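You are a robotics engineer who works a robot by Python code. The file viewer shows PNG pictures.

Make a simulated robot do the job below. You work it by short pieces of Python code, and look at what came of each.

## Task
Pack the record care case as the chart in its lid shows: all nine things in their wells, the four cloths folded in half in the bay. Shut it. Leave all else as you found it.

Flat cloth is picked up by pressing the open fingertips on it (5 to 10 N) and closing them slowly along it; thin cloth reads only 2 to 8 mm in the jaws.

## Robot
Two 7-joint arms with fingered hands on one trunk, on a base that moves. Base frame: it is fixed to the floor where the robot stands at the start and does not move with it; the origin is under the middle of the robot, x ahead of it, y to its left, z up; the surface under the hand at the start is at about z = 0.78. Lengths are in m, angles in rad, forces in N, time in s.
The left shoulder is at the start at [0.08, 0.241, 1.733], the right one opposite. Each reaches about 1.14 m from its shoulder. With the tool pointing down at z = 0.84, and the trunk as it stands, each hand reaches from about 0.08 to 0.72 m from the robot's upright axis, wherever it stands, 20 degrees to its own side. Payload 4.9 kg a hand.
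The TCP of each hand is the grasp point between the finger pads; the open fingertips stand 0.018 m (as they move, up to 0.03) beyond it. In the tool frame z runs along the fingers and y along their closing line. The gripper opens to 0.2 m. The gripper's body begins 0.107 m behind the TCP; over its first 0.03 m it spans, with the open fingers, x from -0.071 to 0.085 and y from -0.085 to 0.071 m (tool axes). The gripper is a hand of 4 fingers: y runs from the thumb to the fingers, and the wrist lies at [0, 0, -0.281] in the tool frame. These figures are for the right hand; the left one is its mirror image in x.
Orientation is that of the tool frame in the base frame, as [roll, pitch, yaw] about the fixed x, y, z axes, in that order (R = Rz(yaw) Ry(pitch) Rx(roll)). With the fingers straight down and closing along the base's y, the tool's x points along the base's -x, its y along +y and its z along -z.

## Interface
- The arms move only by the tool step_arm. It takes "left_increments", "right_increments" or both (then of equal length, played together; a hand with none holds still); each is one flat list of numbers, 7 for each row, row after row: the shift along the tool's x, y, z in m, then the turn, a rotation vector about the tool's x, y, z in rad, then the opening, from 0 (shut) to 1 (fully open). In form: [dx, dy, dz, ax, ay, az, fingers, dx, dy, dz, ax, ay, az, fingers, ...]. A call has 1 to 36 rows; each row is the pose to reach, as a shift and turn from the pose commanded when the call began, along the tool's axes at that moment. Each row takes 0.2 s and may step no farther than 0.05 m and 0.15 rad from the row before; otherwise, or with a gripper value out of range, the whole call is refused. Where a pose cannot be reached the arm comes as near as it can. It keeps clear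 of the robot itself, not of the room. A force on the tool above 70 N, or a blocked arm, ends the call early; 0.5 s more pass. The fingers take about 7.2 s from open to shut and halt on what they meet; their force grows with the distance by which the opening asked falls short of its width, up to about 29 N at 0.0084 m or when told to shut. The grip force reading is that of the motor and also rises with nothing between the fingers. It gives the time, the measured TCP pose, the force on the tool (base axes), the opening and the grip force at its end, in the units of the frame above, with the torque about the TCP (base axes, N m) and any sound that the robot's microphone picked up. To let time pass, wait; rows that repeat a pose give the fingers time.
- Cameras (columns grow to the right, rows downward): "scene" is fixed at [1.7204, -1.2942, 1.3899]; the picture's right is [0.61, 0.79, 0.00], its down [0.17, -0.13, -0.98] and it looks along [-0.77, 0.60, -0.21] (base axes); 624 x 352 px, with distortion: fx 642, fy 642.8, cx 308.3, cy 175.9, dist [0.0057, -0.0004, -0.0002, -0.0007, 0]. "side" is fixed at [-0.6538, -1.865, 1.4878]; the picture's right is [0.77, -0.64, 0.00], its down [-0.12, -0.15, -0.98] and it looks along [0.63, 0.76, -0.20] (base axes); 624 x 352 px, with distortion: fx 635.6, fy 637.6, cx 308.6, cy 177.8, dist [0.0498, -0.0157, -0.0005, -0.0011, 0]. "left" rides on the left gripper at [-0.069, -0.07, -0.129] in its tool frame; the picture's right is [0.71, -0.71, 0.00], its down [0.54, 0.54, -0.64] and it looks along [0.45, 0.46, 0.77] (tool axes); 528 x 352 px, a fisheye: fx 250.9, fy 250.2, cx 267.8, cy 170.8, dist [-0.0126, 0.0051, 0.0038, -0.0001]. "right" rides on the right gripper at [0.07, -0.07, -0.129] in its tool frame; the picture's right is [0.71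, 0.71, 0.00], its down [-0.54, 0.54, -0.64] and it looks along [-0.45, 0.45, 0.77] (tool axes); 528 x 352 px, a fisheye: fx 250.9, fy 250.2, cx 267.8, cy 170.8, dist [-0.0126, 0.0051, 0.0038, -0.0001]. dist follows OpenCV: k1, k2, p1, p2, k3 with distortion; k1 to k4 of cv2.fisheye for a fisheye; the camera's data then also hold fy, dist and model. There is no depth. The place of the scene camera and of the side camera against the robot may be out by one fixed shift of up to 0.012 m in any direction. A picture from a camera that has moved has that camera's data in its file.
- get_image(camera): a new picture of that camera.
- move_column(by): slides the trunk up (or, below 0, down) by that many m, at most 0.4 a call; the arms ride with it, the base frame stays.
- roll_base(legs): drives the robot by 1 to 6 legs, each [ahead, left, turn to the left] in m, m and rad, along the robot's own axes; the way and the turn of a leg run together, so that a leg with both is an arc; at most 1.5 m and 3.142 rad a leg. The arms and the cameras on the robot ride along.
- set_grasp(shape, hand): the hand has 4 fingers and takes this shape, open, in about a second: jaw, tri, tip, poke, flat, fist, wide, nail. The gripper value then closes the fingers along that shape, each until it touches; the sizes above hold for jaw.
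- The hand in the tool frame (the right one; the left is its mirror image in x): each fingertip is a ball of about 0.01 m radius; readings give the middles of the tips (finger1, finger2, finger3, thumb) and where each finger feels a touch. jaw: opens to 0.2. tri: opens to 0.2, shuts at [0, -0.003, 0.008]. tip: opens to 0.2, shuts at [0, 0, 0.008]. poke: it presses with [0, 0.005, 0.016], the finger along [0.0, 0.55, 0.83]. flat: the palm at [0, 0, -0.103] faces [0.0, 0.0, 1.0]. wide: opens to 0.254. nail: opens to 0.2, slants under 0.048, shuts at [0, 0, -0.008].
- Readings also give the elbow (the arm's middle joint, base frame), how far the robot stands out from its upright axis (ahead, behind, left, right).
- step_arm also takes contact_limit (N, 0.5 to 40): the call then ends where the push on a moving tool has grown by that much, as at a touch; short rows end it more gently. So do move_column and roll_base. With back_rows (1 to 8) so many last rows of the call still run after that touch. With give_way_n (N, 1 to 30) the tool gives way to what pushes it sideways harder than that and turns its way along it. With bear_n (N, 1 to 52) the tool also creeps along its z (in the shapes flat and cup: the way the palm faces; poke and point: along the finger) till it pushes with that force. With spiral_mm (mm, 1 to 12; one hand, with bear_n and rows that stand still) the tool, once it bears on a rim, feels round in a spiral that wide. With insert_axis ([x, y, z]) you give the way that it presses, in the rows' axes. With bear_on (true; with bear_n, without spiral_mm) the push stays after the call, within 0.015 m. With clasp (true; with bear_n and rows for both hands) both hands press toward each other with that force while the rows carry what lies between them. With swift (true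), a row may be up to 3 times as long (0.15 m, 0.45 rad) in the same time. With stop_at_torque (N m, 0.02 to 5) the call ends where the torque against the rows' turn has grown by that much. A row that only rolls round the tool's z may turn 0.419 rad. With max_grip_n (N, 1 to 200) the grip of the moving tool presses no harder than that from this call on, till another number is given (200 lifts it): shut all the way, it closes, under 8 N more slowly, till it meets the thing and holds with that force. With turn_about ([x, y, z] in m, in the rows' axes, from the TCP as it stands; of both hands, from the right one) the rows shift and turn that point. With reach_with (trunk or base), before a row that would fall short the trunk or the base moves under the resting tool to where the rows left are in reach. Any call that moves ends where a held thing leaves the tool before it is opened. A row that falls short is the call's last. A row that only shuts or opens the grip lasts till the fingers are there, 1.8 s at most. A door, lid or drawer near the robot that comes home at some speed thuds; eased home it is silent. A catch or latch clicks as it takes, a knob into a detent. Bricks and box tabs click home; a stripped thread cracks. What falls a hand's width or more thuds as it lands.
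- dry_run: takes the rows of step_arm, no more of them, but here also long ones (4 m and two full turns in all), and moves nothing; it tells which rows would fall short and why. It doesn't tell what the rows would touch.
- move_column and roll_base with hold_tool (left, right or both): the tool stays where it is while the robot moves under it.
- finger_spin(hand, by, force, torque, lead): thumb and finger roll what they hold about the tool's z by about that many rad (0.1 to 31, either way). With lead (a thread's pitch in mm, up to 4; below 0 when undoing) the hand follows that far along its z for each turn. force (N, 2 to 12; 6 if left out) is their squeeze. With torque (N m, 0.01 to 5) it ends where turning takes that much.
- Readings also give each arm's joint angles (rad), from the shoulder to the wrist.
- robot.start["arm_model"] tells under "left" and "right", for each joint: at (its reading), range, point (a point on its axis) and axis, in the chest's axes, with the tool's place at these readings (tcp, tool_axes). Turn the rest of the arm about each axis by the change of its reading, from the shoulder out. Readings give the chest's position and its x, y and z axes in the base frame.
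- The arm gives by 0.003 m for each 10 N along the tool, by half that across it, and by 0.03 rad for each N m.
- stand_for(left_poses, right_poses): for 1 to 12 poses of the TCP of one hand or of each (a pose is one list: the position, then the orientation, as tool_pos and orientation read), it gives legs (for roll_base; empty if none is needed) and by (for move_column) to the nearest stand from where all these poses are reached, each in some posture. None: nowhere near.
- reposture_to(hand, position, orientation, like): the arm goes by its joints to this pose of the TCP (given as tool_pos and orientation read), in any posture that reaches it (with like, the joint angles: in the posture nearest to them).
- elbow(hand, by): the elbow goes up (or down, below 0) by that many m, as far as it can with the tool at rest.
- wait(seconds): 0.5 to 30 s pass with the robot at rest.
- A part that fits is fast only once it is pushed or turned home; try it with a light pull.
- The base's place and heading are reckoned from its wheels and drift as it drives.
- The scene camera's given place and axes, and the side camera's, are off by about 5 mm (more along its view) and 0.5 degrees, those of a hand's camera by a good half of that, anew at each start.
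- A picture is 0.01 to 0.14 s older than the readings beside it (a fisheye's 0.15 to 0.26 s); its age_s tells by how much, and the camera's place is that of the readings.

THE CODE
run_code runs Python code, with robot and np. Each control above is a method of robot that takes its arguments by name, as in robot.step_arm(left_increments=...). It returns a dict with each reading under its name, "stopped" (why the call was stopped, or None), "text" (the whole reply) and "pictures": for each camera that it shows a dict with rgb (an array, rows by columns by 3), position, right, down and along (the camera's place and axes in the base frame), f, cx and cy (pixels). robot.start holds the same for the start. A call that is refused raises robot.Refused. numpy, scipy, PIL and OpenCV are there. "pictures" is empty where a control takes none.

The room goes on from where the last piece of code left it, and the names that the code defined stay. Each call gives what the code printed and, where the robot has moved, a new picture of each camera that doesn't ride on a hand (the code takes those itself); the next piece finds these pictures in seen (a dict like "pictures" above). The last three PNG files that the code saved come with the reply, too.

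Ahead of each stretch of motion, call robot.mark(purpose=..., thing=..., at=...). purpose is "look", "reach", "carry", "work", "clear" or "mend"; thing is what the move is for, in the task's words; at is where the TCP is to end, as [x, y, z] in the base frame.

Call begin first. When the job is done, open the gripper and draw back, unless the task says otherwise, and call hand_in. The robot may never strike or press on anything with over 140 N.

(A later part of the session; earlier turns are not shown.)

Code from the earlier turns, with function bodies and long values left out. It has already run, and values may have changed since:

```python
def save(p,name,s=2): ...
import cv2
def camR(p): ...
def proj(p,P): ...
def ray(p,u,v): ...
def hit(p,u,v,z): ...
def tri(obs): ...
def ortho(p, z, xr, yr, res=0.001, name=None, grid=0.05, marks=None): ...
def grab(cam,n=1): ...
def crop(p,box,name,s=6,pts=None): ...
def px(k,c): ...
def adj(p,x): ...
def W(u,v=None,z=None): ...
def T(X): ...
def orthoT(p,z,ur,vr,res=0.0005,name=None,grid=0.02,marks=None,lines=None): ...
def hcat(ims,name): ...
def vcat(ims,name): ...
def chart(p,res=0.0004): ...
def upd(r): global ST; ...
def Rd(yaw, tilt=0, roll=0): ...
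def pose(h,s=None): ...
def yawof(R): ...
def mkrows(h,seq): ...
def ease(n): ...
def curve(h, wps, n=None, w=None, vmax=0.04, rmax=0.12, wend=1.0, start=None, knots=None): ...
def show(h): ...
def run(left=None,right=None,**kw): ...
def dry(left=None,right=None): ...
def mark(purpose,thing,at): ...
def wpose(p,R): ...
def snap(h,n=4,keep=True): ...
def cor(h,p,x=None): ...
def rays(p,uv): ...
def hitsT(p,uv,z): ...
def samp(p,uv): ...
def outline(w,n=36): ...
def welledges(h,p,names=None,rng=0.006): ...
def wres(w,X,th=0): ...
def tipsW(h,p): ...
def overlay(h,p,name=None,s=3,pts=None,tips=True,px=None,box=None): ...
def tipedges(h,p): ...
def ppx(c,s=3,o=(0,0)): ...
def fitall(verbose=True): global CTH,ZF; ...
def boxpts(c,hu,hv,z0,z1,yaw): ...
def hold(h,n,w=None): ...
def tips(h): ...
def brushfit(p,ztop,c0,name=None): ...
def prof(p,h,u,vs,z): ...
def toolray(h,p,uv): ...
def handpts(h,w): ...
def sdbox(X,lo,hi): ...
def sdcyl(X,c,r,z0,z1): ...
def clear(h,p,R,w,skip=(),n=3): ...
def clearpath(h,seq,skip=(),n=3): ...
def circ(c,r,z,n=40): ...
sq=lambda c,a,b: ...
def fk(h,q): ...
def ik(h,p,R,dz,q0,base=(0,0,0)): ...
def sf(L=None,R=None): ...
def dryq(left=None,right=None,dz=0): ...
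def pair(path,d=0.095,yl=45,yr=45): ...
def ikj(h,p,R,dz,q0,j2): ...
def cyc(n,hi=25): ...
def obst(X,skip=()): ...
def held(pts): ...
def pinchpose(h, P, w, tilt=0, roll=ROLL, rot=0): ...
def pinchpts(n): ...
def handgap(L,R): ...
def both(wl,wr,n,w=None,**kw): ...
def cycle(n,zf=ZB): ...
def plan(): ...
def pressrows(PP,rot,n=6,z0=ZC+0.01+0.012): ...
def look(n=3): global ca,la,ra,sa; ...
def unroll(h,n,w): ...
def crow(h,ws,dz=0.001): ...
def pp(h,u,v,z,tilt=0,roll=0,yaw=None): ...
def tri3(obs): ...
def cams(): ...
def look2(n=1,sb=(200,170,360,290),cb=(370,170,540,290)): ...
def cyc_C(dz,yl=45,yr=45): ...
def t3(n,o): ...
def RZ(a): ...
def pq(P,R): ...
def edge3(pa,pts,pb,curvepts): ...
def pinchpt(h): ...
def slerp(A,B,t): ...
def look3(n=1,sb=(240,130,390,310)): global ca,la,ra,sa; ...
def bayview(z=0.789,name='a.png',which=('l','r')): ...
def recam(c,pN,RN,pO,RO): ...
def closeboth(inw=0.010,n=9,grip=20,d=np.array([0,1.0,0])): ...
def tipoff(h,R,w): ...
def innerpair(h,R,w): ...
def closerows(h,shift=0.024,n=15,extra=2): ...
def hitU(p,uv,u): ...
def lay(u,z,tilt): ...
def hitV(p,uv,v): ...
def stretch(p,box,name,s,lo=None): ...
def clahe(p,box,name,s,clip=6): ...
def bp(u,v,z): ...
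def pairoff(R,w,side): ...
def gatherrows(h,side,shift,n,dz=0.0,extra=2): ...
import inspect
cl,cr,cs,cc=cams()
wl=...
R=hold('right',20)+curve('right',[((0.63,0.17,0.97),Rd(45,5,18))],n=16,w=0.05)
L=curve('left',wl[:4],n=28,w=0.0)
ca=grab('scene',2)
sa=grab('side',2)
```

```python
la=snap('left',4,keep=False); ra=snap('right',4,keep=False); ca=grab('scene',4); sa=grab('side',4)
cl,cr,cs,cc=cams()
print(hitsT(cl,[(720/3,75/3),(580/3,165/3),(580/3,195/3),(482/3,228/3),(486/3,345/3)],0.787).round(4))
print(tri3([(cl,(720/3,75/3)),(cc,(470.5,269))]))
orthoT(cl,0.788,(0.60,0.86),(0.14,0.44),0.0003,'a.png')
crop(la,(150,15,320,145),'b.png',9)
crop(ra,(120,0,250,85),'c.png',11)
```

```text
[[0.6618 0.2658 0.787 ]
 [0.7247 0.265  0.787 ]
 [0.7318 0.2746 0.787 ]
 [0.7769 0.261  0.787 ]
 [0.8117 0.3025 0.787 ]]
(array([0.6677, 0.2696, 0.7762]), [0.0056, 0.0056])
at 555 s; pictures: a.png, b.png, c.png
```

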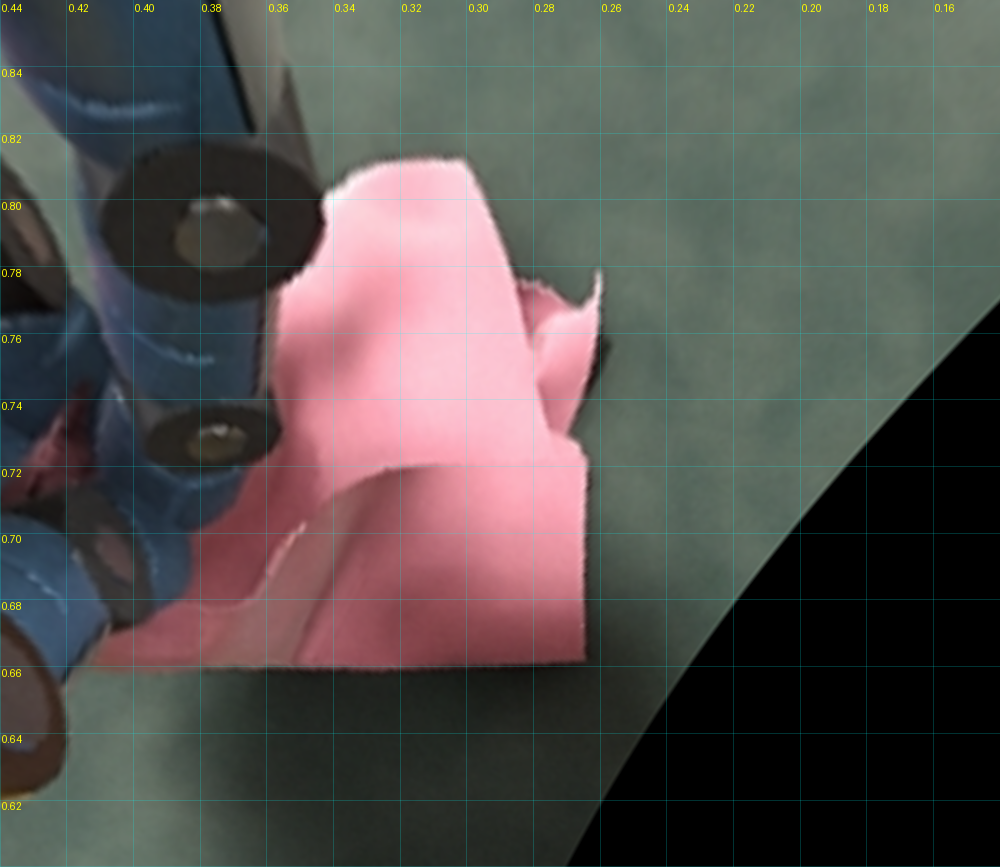

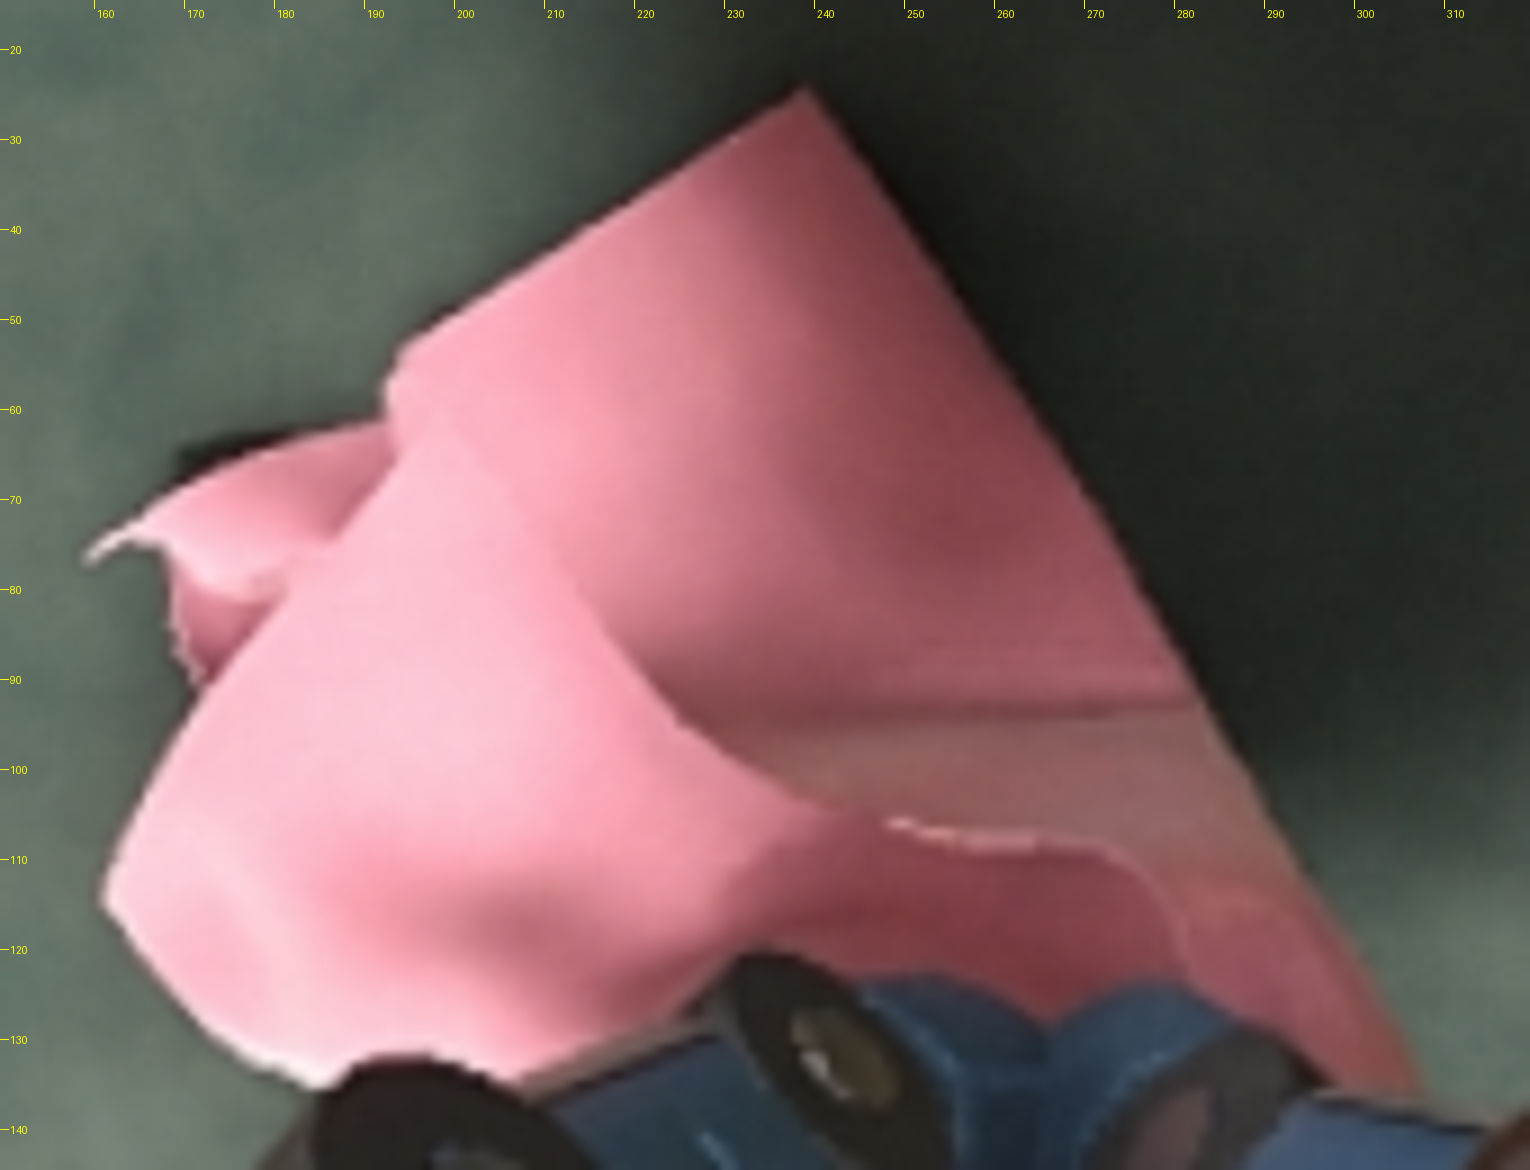

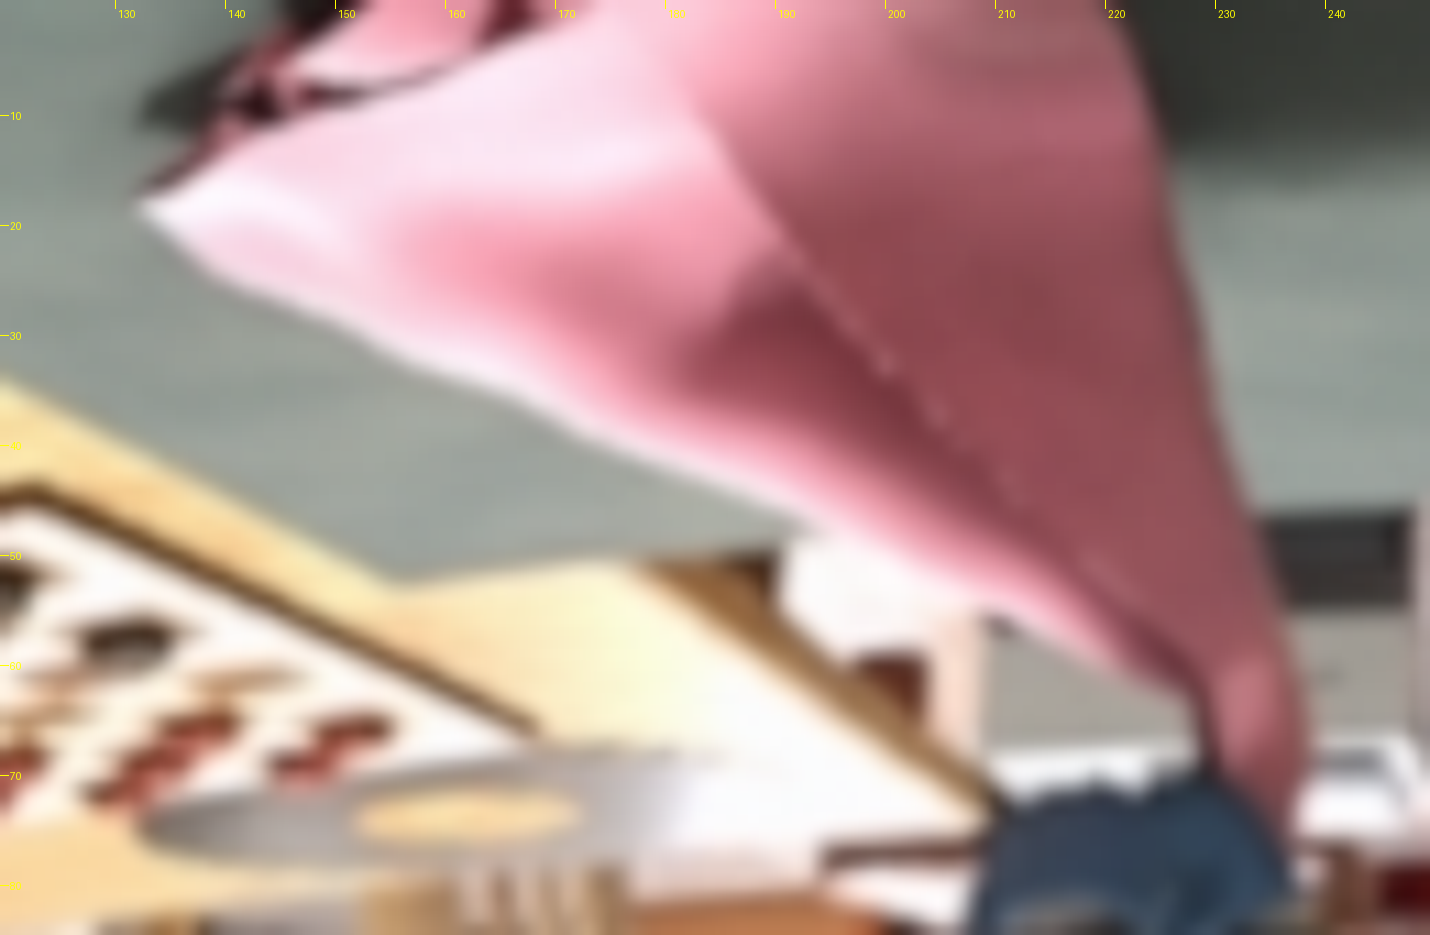

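```python
wl=[pq((0.658,0.415,0.872),Rd(-90,3,-20)),pq((0.655,0.462,0.822),Rd(-105,0,-33))]
L=curve('left',wl,n=20,w=0.0)
Rg=Rd(45,-7,4)
R=curve('right',[((0.61,0.19,0.97),Rd(45,-3,35)),((0.632,0.30,0.885),Rg)],n=20,w=0.11)
print(len(L),len(R)); r=dry(L,R); print(handgap(L,R))
if 'every row is in reach' in r['text'] and handgap(L,R)[0]>0.03:
    mark('reach','pink cloth',R[-1][0])
    run(L,R)
    robot.wait(seconds=0.5)
    look3(2); ca=grab('scene',2)
    cl,cr,cs,cc=cams()
    hcat([orthoT(c,0.786,(0.58,0.86),(0.20,0.50),0.0004) for c in (cl,cr)],'c.png')
```

```text
20 20
every row is in reach
left fingertips at the last pose, as now bent (base frame): [[0.761, 0.229, 0.826], [0.774, 0.231, 0.821], [0.774, 0.243, 0.815], [0.757, 0.241, 0.818]]
right fingertips at the last pose, as now bent (base frame): [[0.662, 0.075, 0.877], [0.677, 0.121, 0.881], [0.723, 0.106, 0.875], [0.708, 0.059, 0.871]]
(0.0771, 19)
t 560.3 stopped: None ["left joints allow a turn about the tool's z of: [1.745, -4.189]", "right joints allow a turn about the tool's z of: [4.363, -1.92]"]
left T [0.6559 0.4672 0.8289] yaw -107.5 z [ 0.003 -0.543 -0.84 ] w 0.0 gf 12.3 F [-1.2 -1.5  0.6] tq [ 0.54 -0.24  0.21] q [-0.216, 1.311, 2.03, 0.876, -1.361, -1.552, -1.354]
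right T [0.6315 0.2996 0.884 ] yaw 44.8 z [-0.121  0.069 -0.99 ] w 0.1095 gf 0.1 F [-1.4  0.6  1.3] tq [-0.11 -0.26 -0.02] q [0.199, 1.07, -1.426, 1.281, 1.178, -1.508, -0.993]
at 561 s; pictures: scene, side, a.png, b.png, c.png
```

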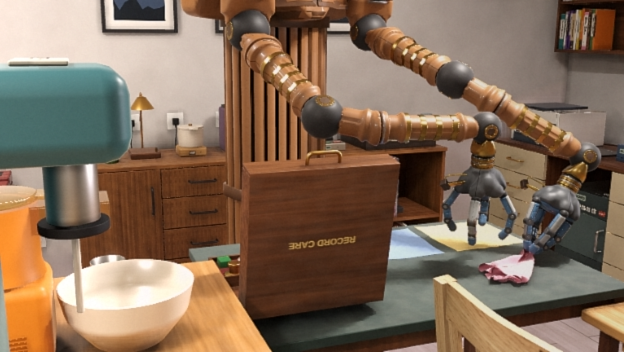

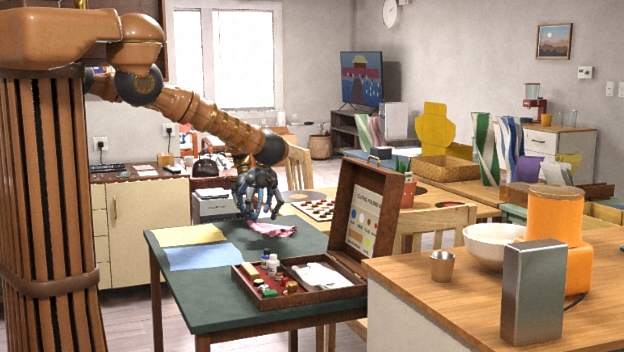

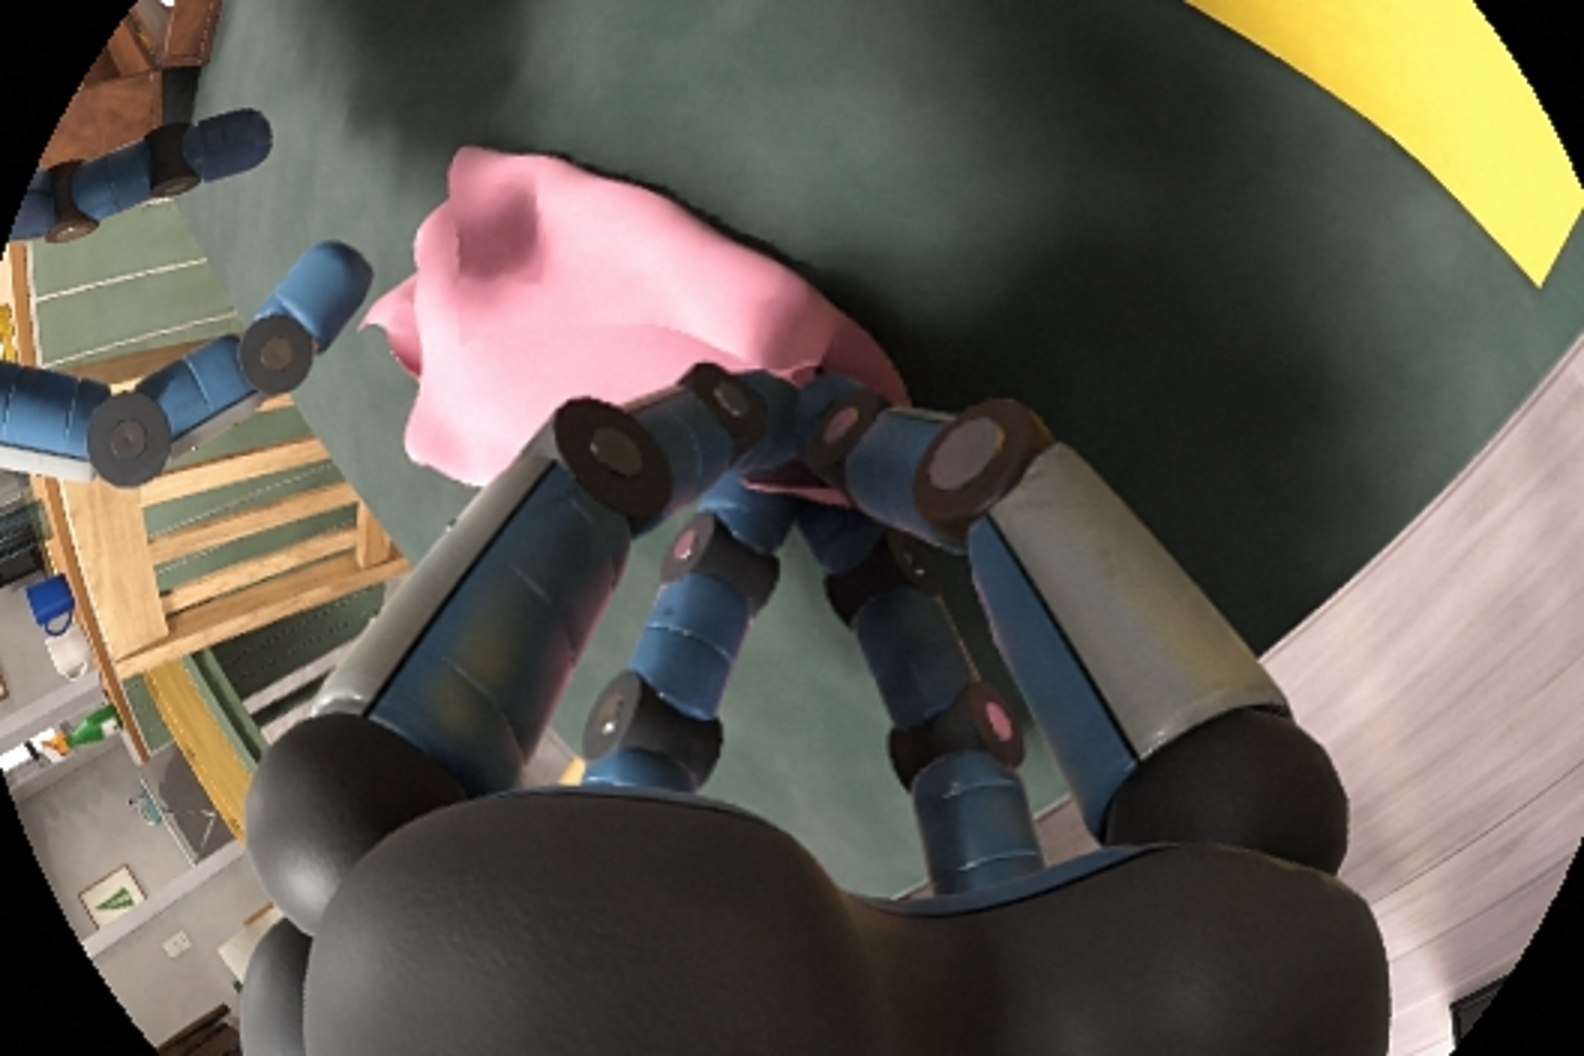

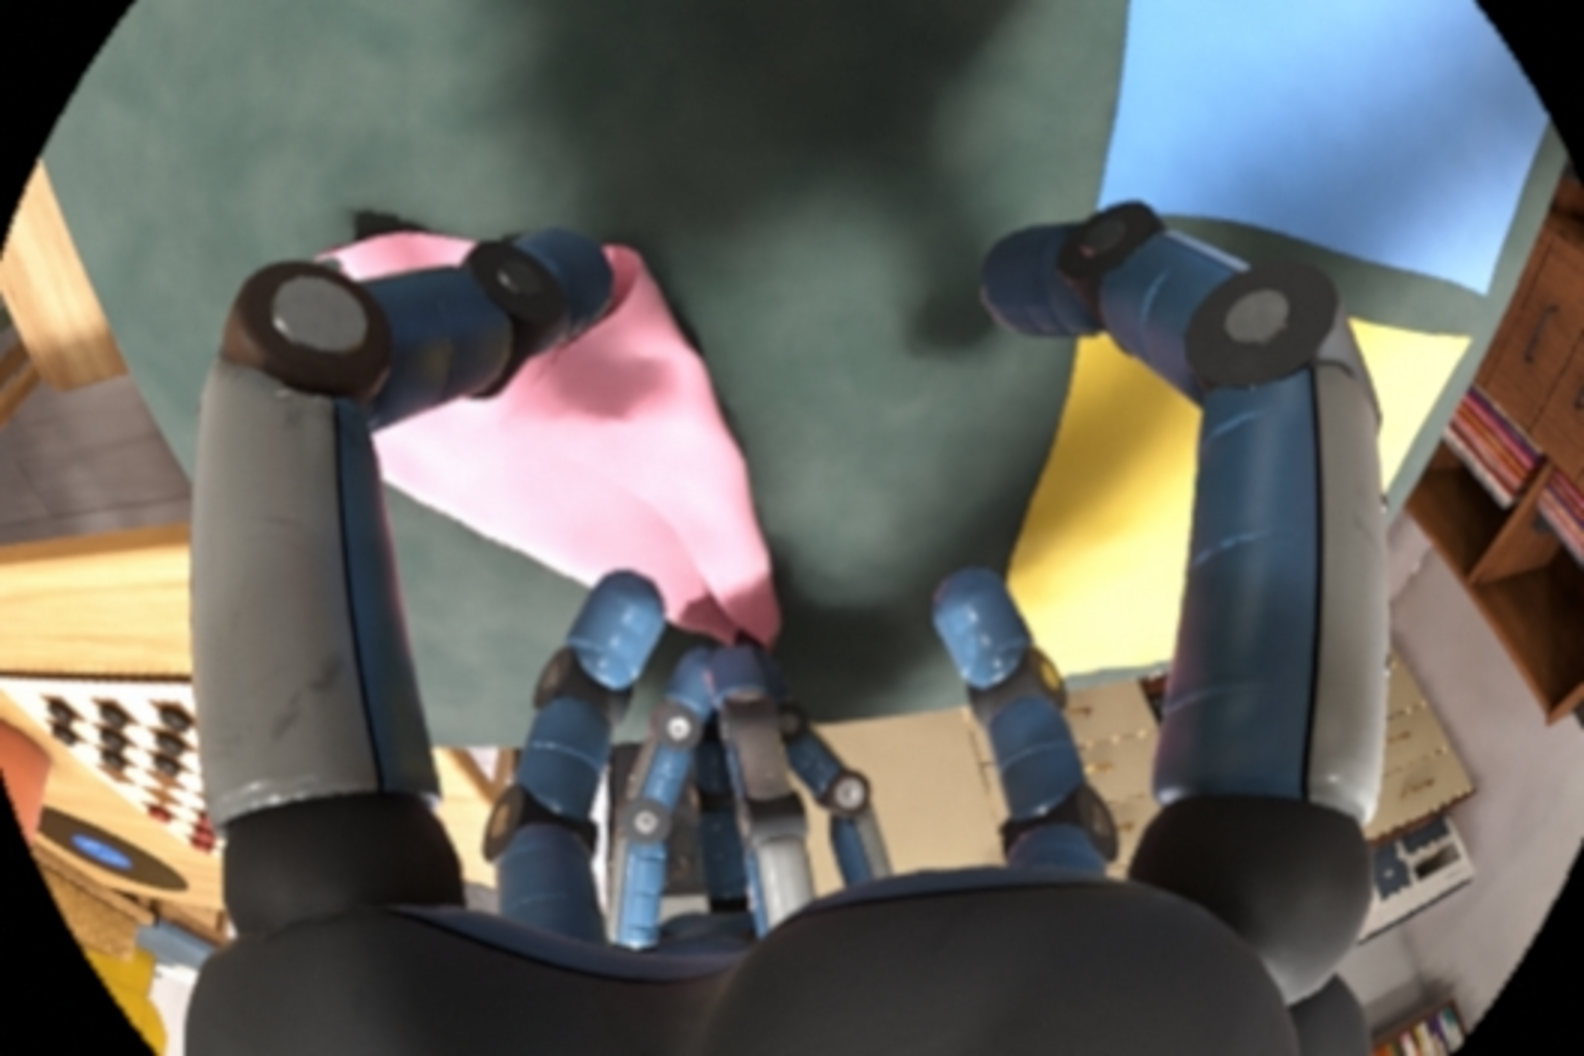

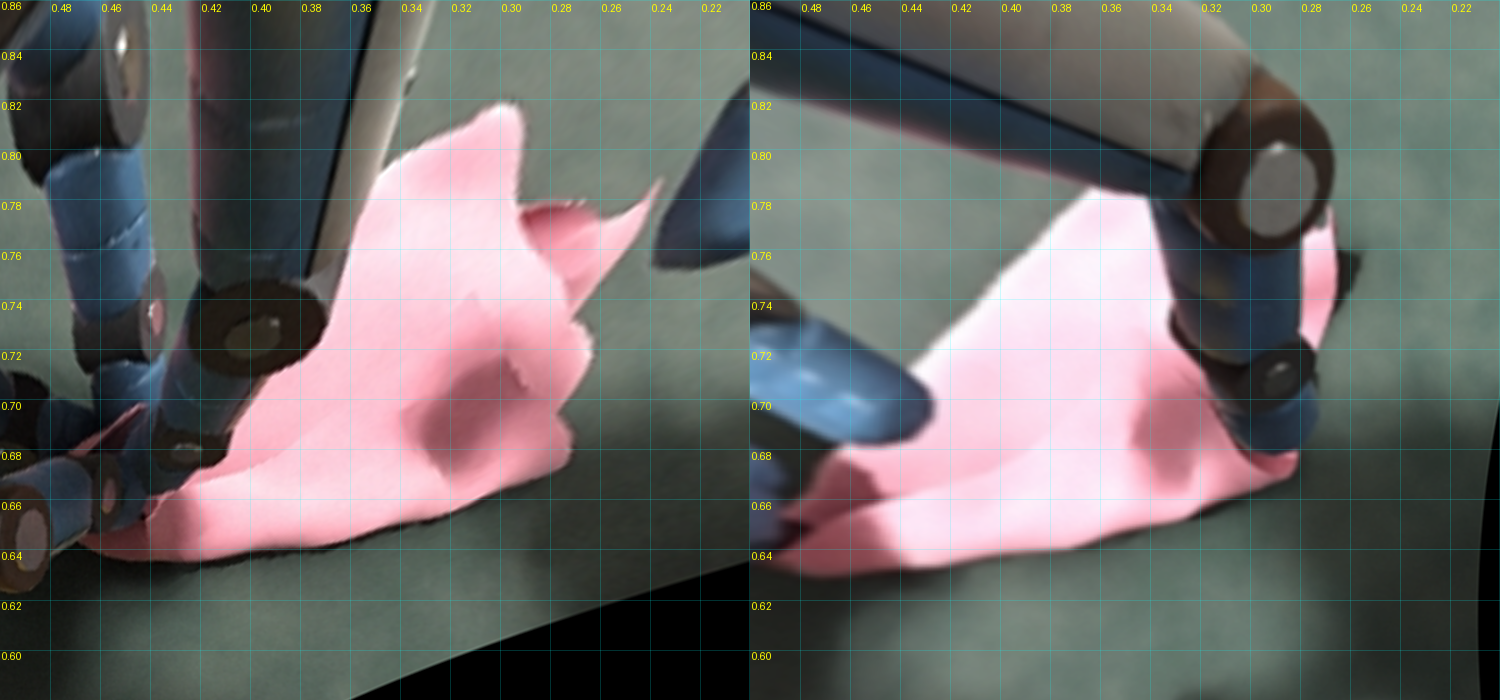

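```python
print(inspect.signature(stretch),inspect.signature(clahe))
la=snap('left',6,keep=False); ra=snap('right',6,keep=False); ca=grab('scene',6); sa=grab('side',6)
def enh(p,box,name,s,ch=1,lo=2,hi=99.5):
    q=dict(p); g=p['rgb'][...,ch].astype(float); u0,v0,u1,v1=box
    sub=p['rgb'][v0:v1,u0:u1].astype(float); m=(sub[...,0]>sub[...,1]+8)
    a,b=np.percentile(g[v0:v1,u0:u1][m],[lo,hi]); g=np.clip((g-a)/(b-a),0,1)*255
    g=np.clip(g+1.5*(g-cv2.GaussianBlur(g,(0,0),2.0)),0,255)
    q['rgb']=np.dstack([g]*3).astype(np.uint8); return crop(q,box,name,s)
enh(la,(110,40,310,170),'a.png',8)
enh(ra,(100,65,275,225),'b.png',7)
vcat([crop(ca,(470,235,545,295),None,13),crop(sa,(240,210,305,245),None,15)],'c.png')
```

```text
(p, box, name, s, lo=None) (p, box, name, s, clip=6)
at 561 s; pictures: a.png, b.png, c.png
```

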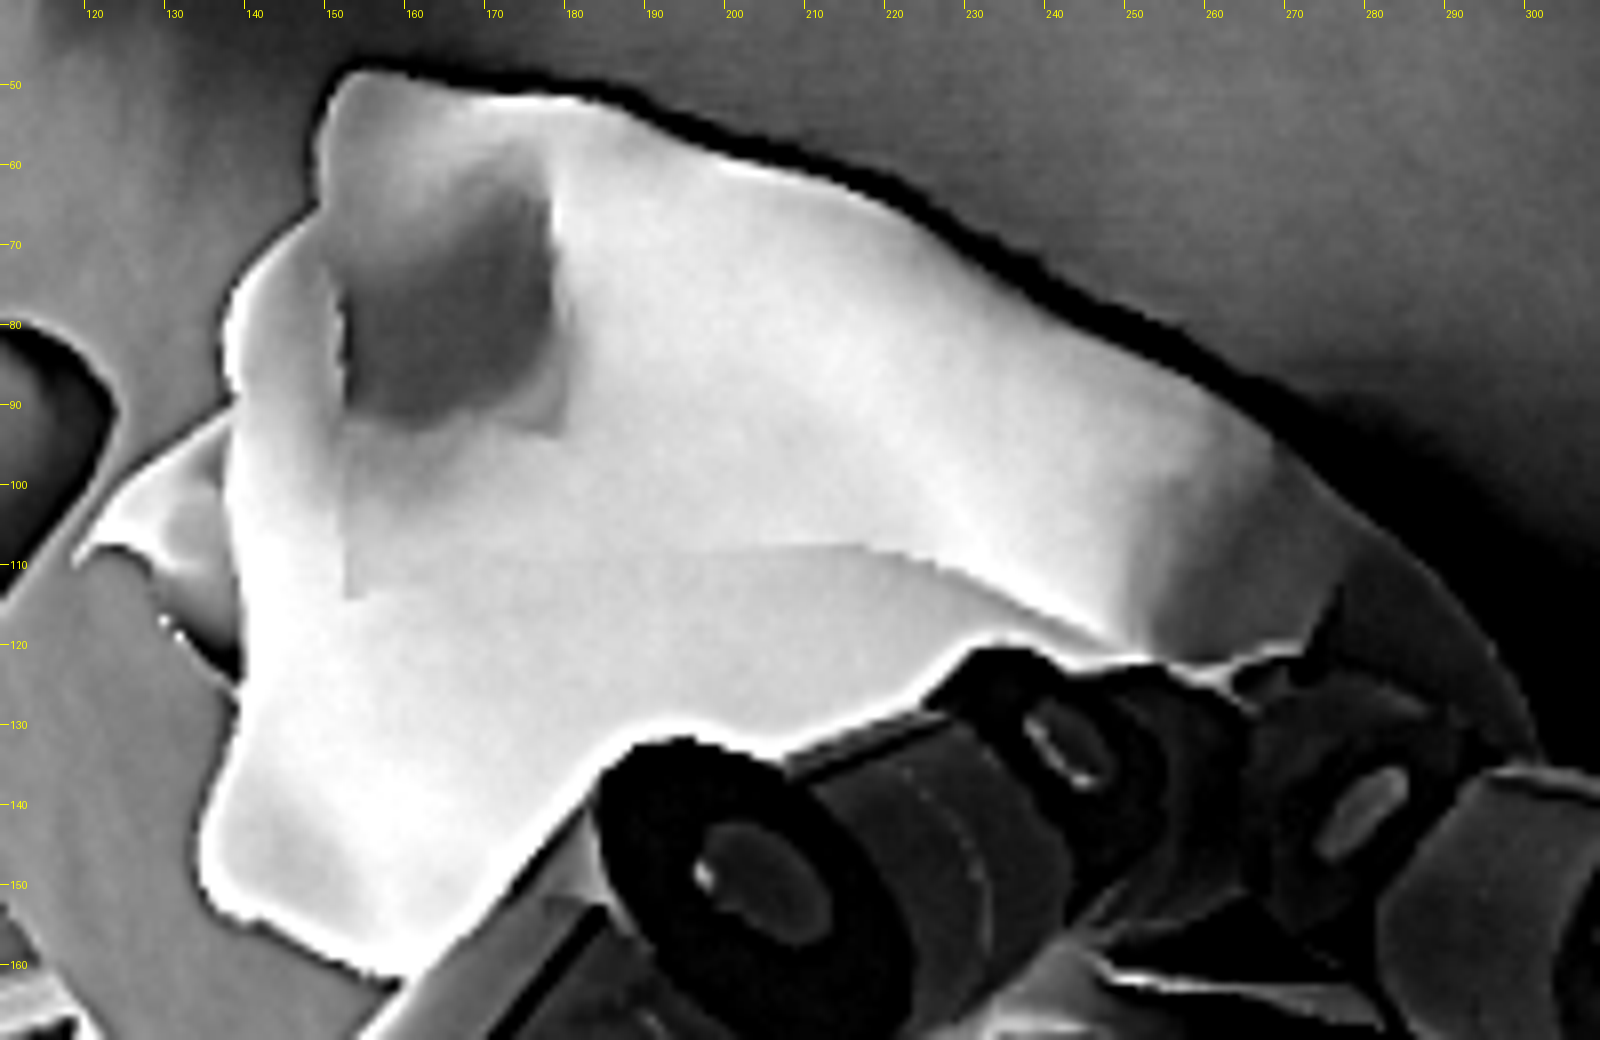

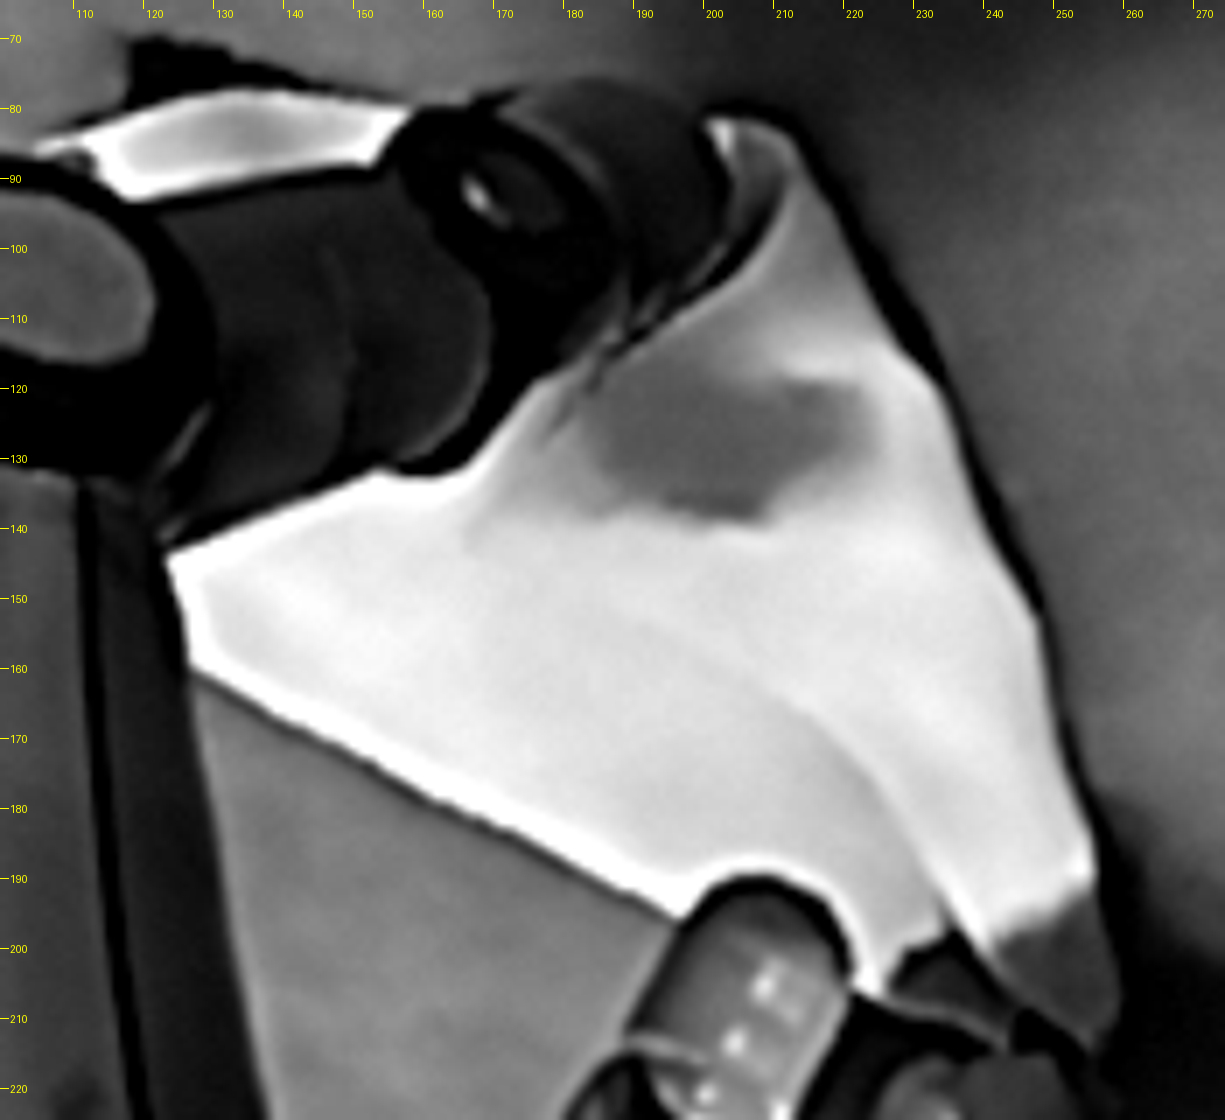

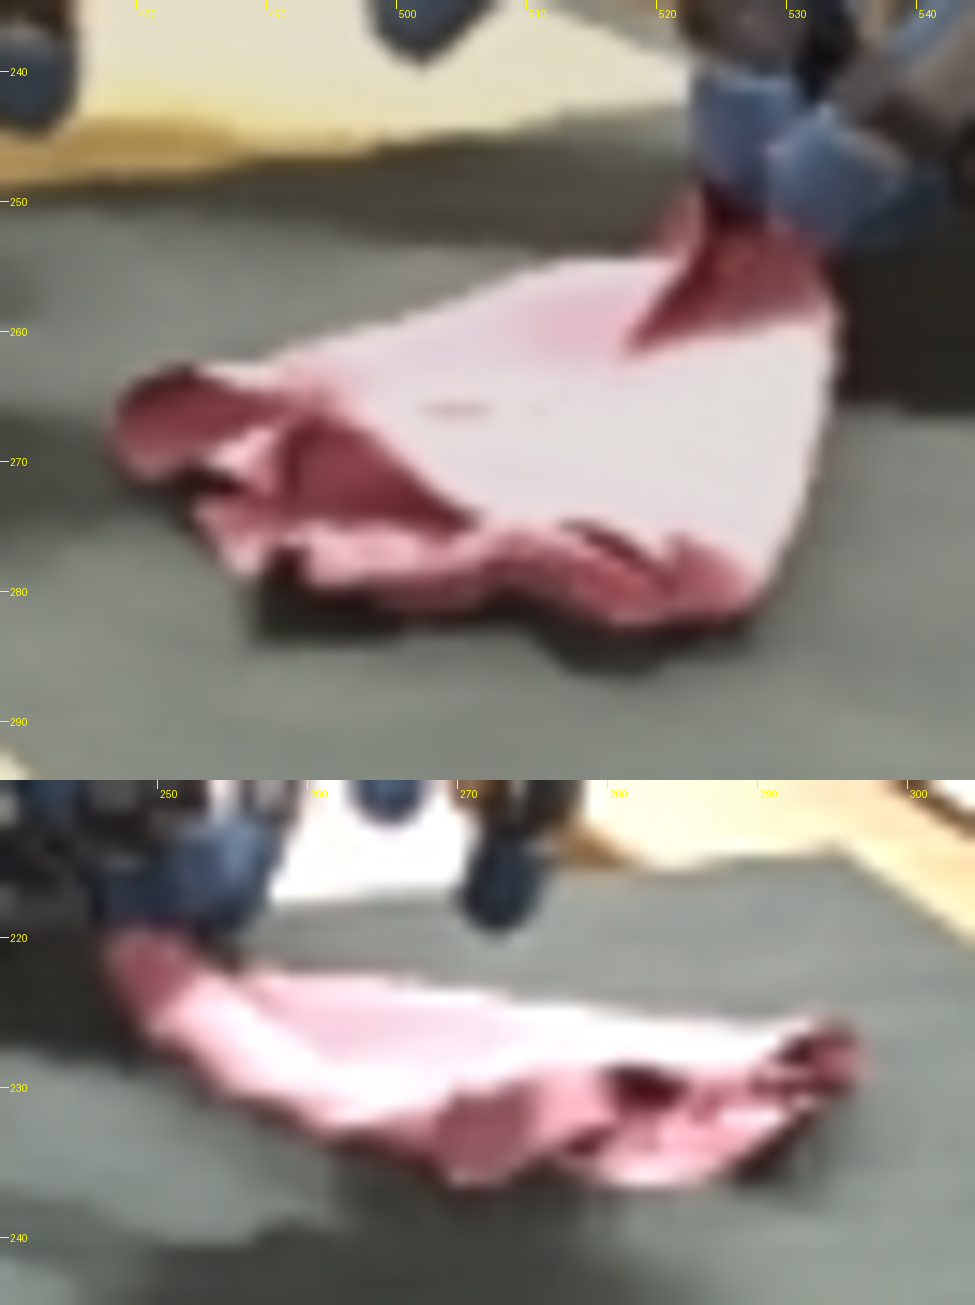

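```python
cl,cr,cs,cc=cams()
print('B',tri3([(cl,(152.5,114)),(cr,(166,143))]))
print('Fmouth',tri3([(cl,(154,49)),(cr,(208,82))]))
print('A',tri3([(cl,(118.5,110)),(cr,(104,86))]))
for z in (0.795,0.805):
    print(z,'edge L',hitsT(cl,[(160,113),(185,109),(215,107.5),(230,111),(250,120)],z).round(3)[:,:2].tolist())
    print(z,'edge R',hitsT(cr,[(187,151),(205,160),(220,171),(232,190)],z).round(3)[:,:2].tolist())
    print(z,'bottom L',hitsT(cl,[(152.5,100),(152,85),(150,68)],z).round(3)[:,:2].tolist())
    print(z,'bottom R',hitsT(cr,[(176,128),(188,115),(205,103),(212,90)],z).round(3)[:,:2].tolist())
for (yaw,tilt,roll,w) in [(0,5,-20,0.14),(0,10,-20,0.14),(0,-20,0,0.11),(0,-25,0,0.10),(45,-14,-14,0.12),(45,-14,14,0.10)]:
    Rg=Rd(yaw,tilt,roll); o,X=tipoff('right',Rg,w); p=np.array([0.715,0.345,0.80])-o
    print((yaw,tilt,roll,w),p.round(3),(X-o).round(3).tolist(),dryq(None,[(p,Rg)]),handgap(hold('left',1),[(p,Rg,w/0.2)]))
```

```text
B (array([0.7219, 0.3323, 0.8072]), [0.0009, 0.0009])
Fmouth (array([0.6721, 0.2804, 0.7899]), [0.0005, 0.0005])
A (array([0.7669, 0.2618, 0.8043]), [0.0, 0.0])
0.795 edge L [[0.725, 0.331], [0.698, 0.362], [0.674, 0.393], [0.666, 0.408], [0.66, 0.428]]
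0.795 edge R [[0.705, 0.354], [0.688, 0.369], [0.674, 0.388], [0.664, 0.422]]
0.795 bottom L [[0.72, 0.312], [0.705, 0.304], [0.69, 0.291]]
0.795 bottom R [[0.711, 0.324], [0.696, 0.31], [0.677, 0.299], [0.669, 0.287]]
0.805 edge L [[0.716, 0.34], [0.69, 0.37], [0.667, 0.399], [0.66, 0.413], [0.655, 0.432]]
0.805 edge R [[0.703, 0.346], [0.686, 0.36], [0.673, 0.378], [0.663, 0.41]]
0.805 bottom L [[0.711, 0.323], [0.697, 0.315], [0.683, 0.303]]
0.805 bottom R [[0.707, 0.317], [0.693, 0.305], [0.676, 0.294], [0.668, 0.282]]
(0, 5, -20, 0.14) [0.712 0.273 0.835] [[-0.082, -0.075, 0.02], [0.0, 0.0, 0.0], [0.077, -0.075, 0.034], [-0.005, -0.15, 0.055]] every row is in reach (0.0665, 0)
(0, 10, -20, 0.14) [0.709 0.273 0.834] [[-0.084, -0.075, 0.013], [0.0, 0.0, 0.0], [0.074, -0.075, 0.041], [-0.01, -0.15, 0.054]] every row is in reach (0.0641, 0)
(0, -20, 0, 0.11) [0.657 0.345 0.83 ] [[-0.122, 0.0, 0.044], [-0.061, 0.065, 0.022], [0.0, 0.0, 0.0], [-0.061, -0.065, 0.022]] right hand would fall short: row 1 (row 1: the arm is stretched; short by 0.005 m and 0.035 rad; the last pose is in reach with the trunk moved by -0.05 m; with reach_with the robot looks for a place from which the rows are in reach) (0.0059, 0)
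(0, -25, 0, 0.1) [0.664 0.345 0.833] [[-0.109, 0.0, 0.051], [-0.054, 0.06, 0.025], [0.0, 0.0, 0.0], [-0.054, -0.06, 0.025]] right hand would fall short: row 1 (row 1: the arm is stretched; short by 0.018 m and 0.175 rad; the last pose is in reach with the trunk moved by -0.1 m; with reach_with the robot looks for a place from which the rows are in reach) (0.0158, 0)
(45, -14, -14, 0.12) [0.672 0.299 0.831] [[-0.09, -0.096, 0.047], [-0.096, -0.0, 0.024], [0.0, 0.0, 0.0], [0.006, -0.096, 0.023]] right hand would fall short: row 1 (row 1: the arm is stretched; short by 0.006 m and 0.035 rad; the last pose is in reach with the trunk moved by -0.05 m; with reach_with the robot looks for a place from which the rows are in reach) (0.0453, 0)
(45, -14, 14, 0.1) [0.678 0.384 0.828] [[-0.082, -0.0, 0.021], [-0.077, 0.082, 0.04], [0.005, 0.082, 0.02], [0.0, 0.0, 0.0]] every row is in reach (-0.0122, 0)
at 561 s; pictures: scene, side
```

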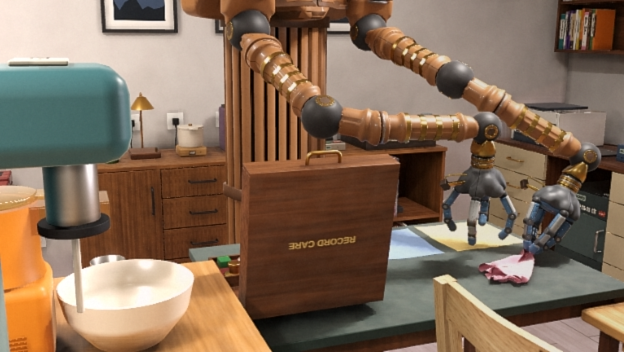

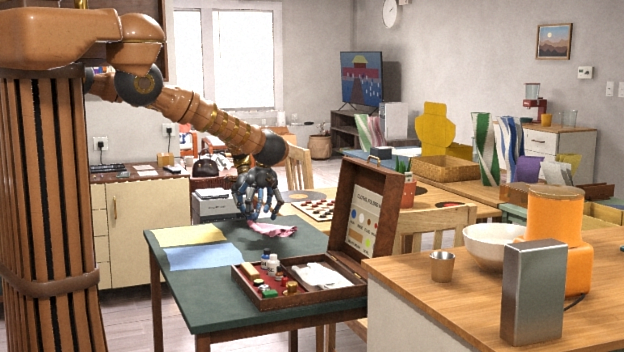

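```python
Rg=Rd(0,3,-20); w=0.14; o,X=tipoff('right',Rg,w)
p=np.array([0.705,0.332,0.803])-o
R=curve('right',[(p+[-0.008,0.002,0.045],Rg),(p,Rg)],n=16,w=w,wend=0.7)
r=dry(None,R); print(handgap(hold('left',len(R)),R))
if 'every row is in reach' in r['text']:
    mark('mend','pink cloth',p)
    run(None,R)
    robot.wait(seconds=0.5)
    look3(2); ca=grab('scene',2); crop(ca,(450,220,550,295),'c.png',12)
    print(tips('right').round(4))
```

```text
every row is in reach
right fingertips at the last pose, as now bent (base frame): [[0.688, 0.046, 0.827], [0.768, 0.083, 0.808], [0.809, 0.007, 0.834], [0.729, -0.031, 0.853]]
(0.0556, 6)
t 565.3 stopped: None ["right joints allow a turn about the tool's z of: [3.491, -2.618]"]
right T [0.7031 0.2593 0.8372] yaw 0.1 z [ 0.048 -0.345 -0.937] w 0.1389 gf 0.0 F [0.1 1.1 1.5] tq [-0.07 -0.05 -0.04] q [-0.096, 1.124, -1.443, 0.778, 0.991, -1.651, -0.344]
tips [[0.0783, -0.0003, 0.0076], [0.0, 0.0796, 0.0082], [-0.0804, 0.0001, 0.0086], [0.0002, -0.079, 0.0083]]
[[0.6253 0.2562 0.8262]
 [0.7048 0.3311 0.8021]
 [0.7838 0.2565 0.8332]
 [0.702  0.1822 0.8567]]
at 566 s; pictures: scene, side, a.png, b.png, c.png
```

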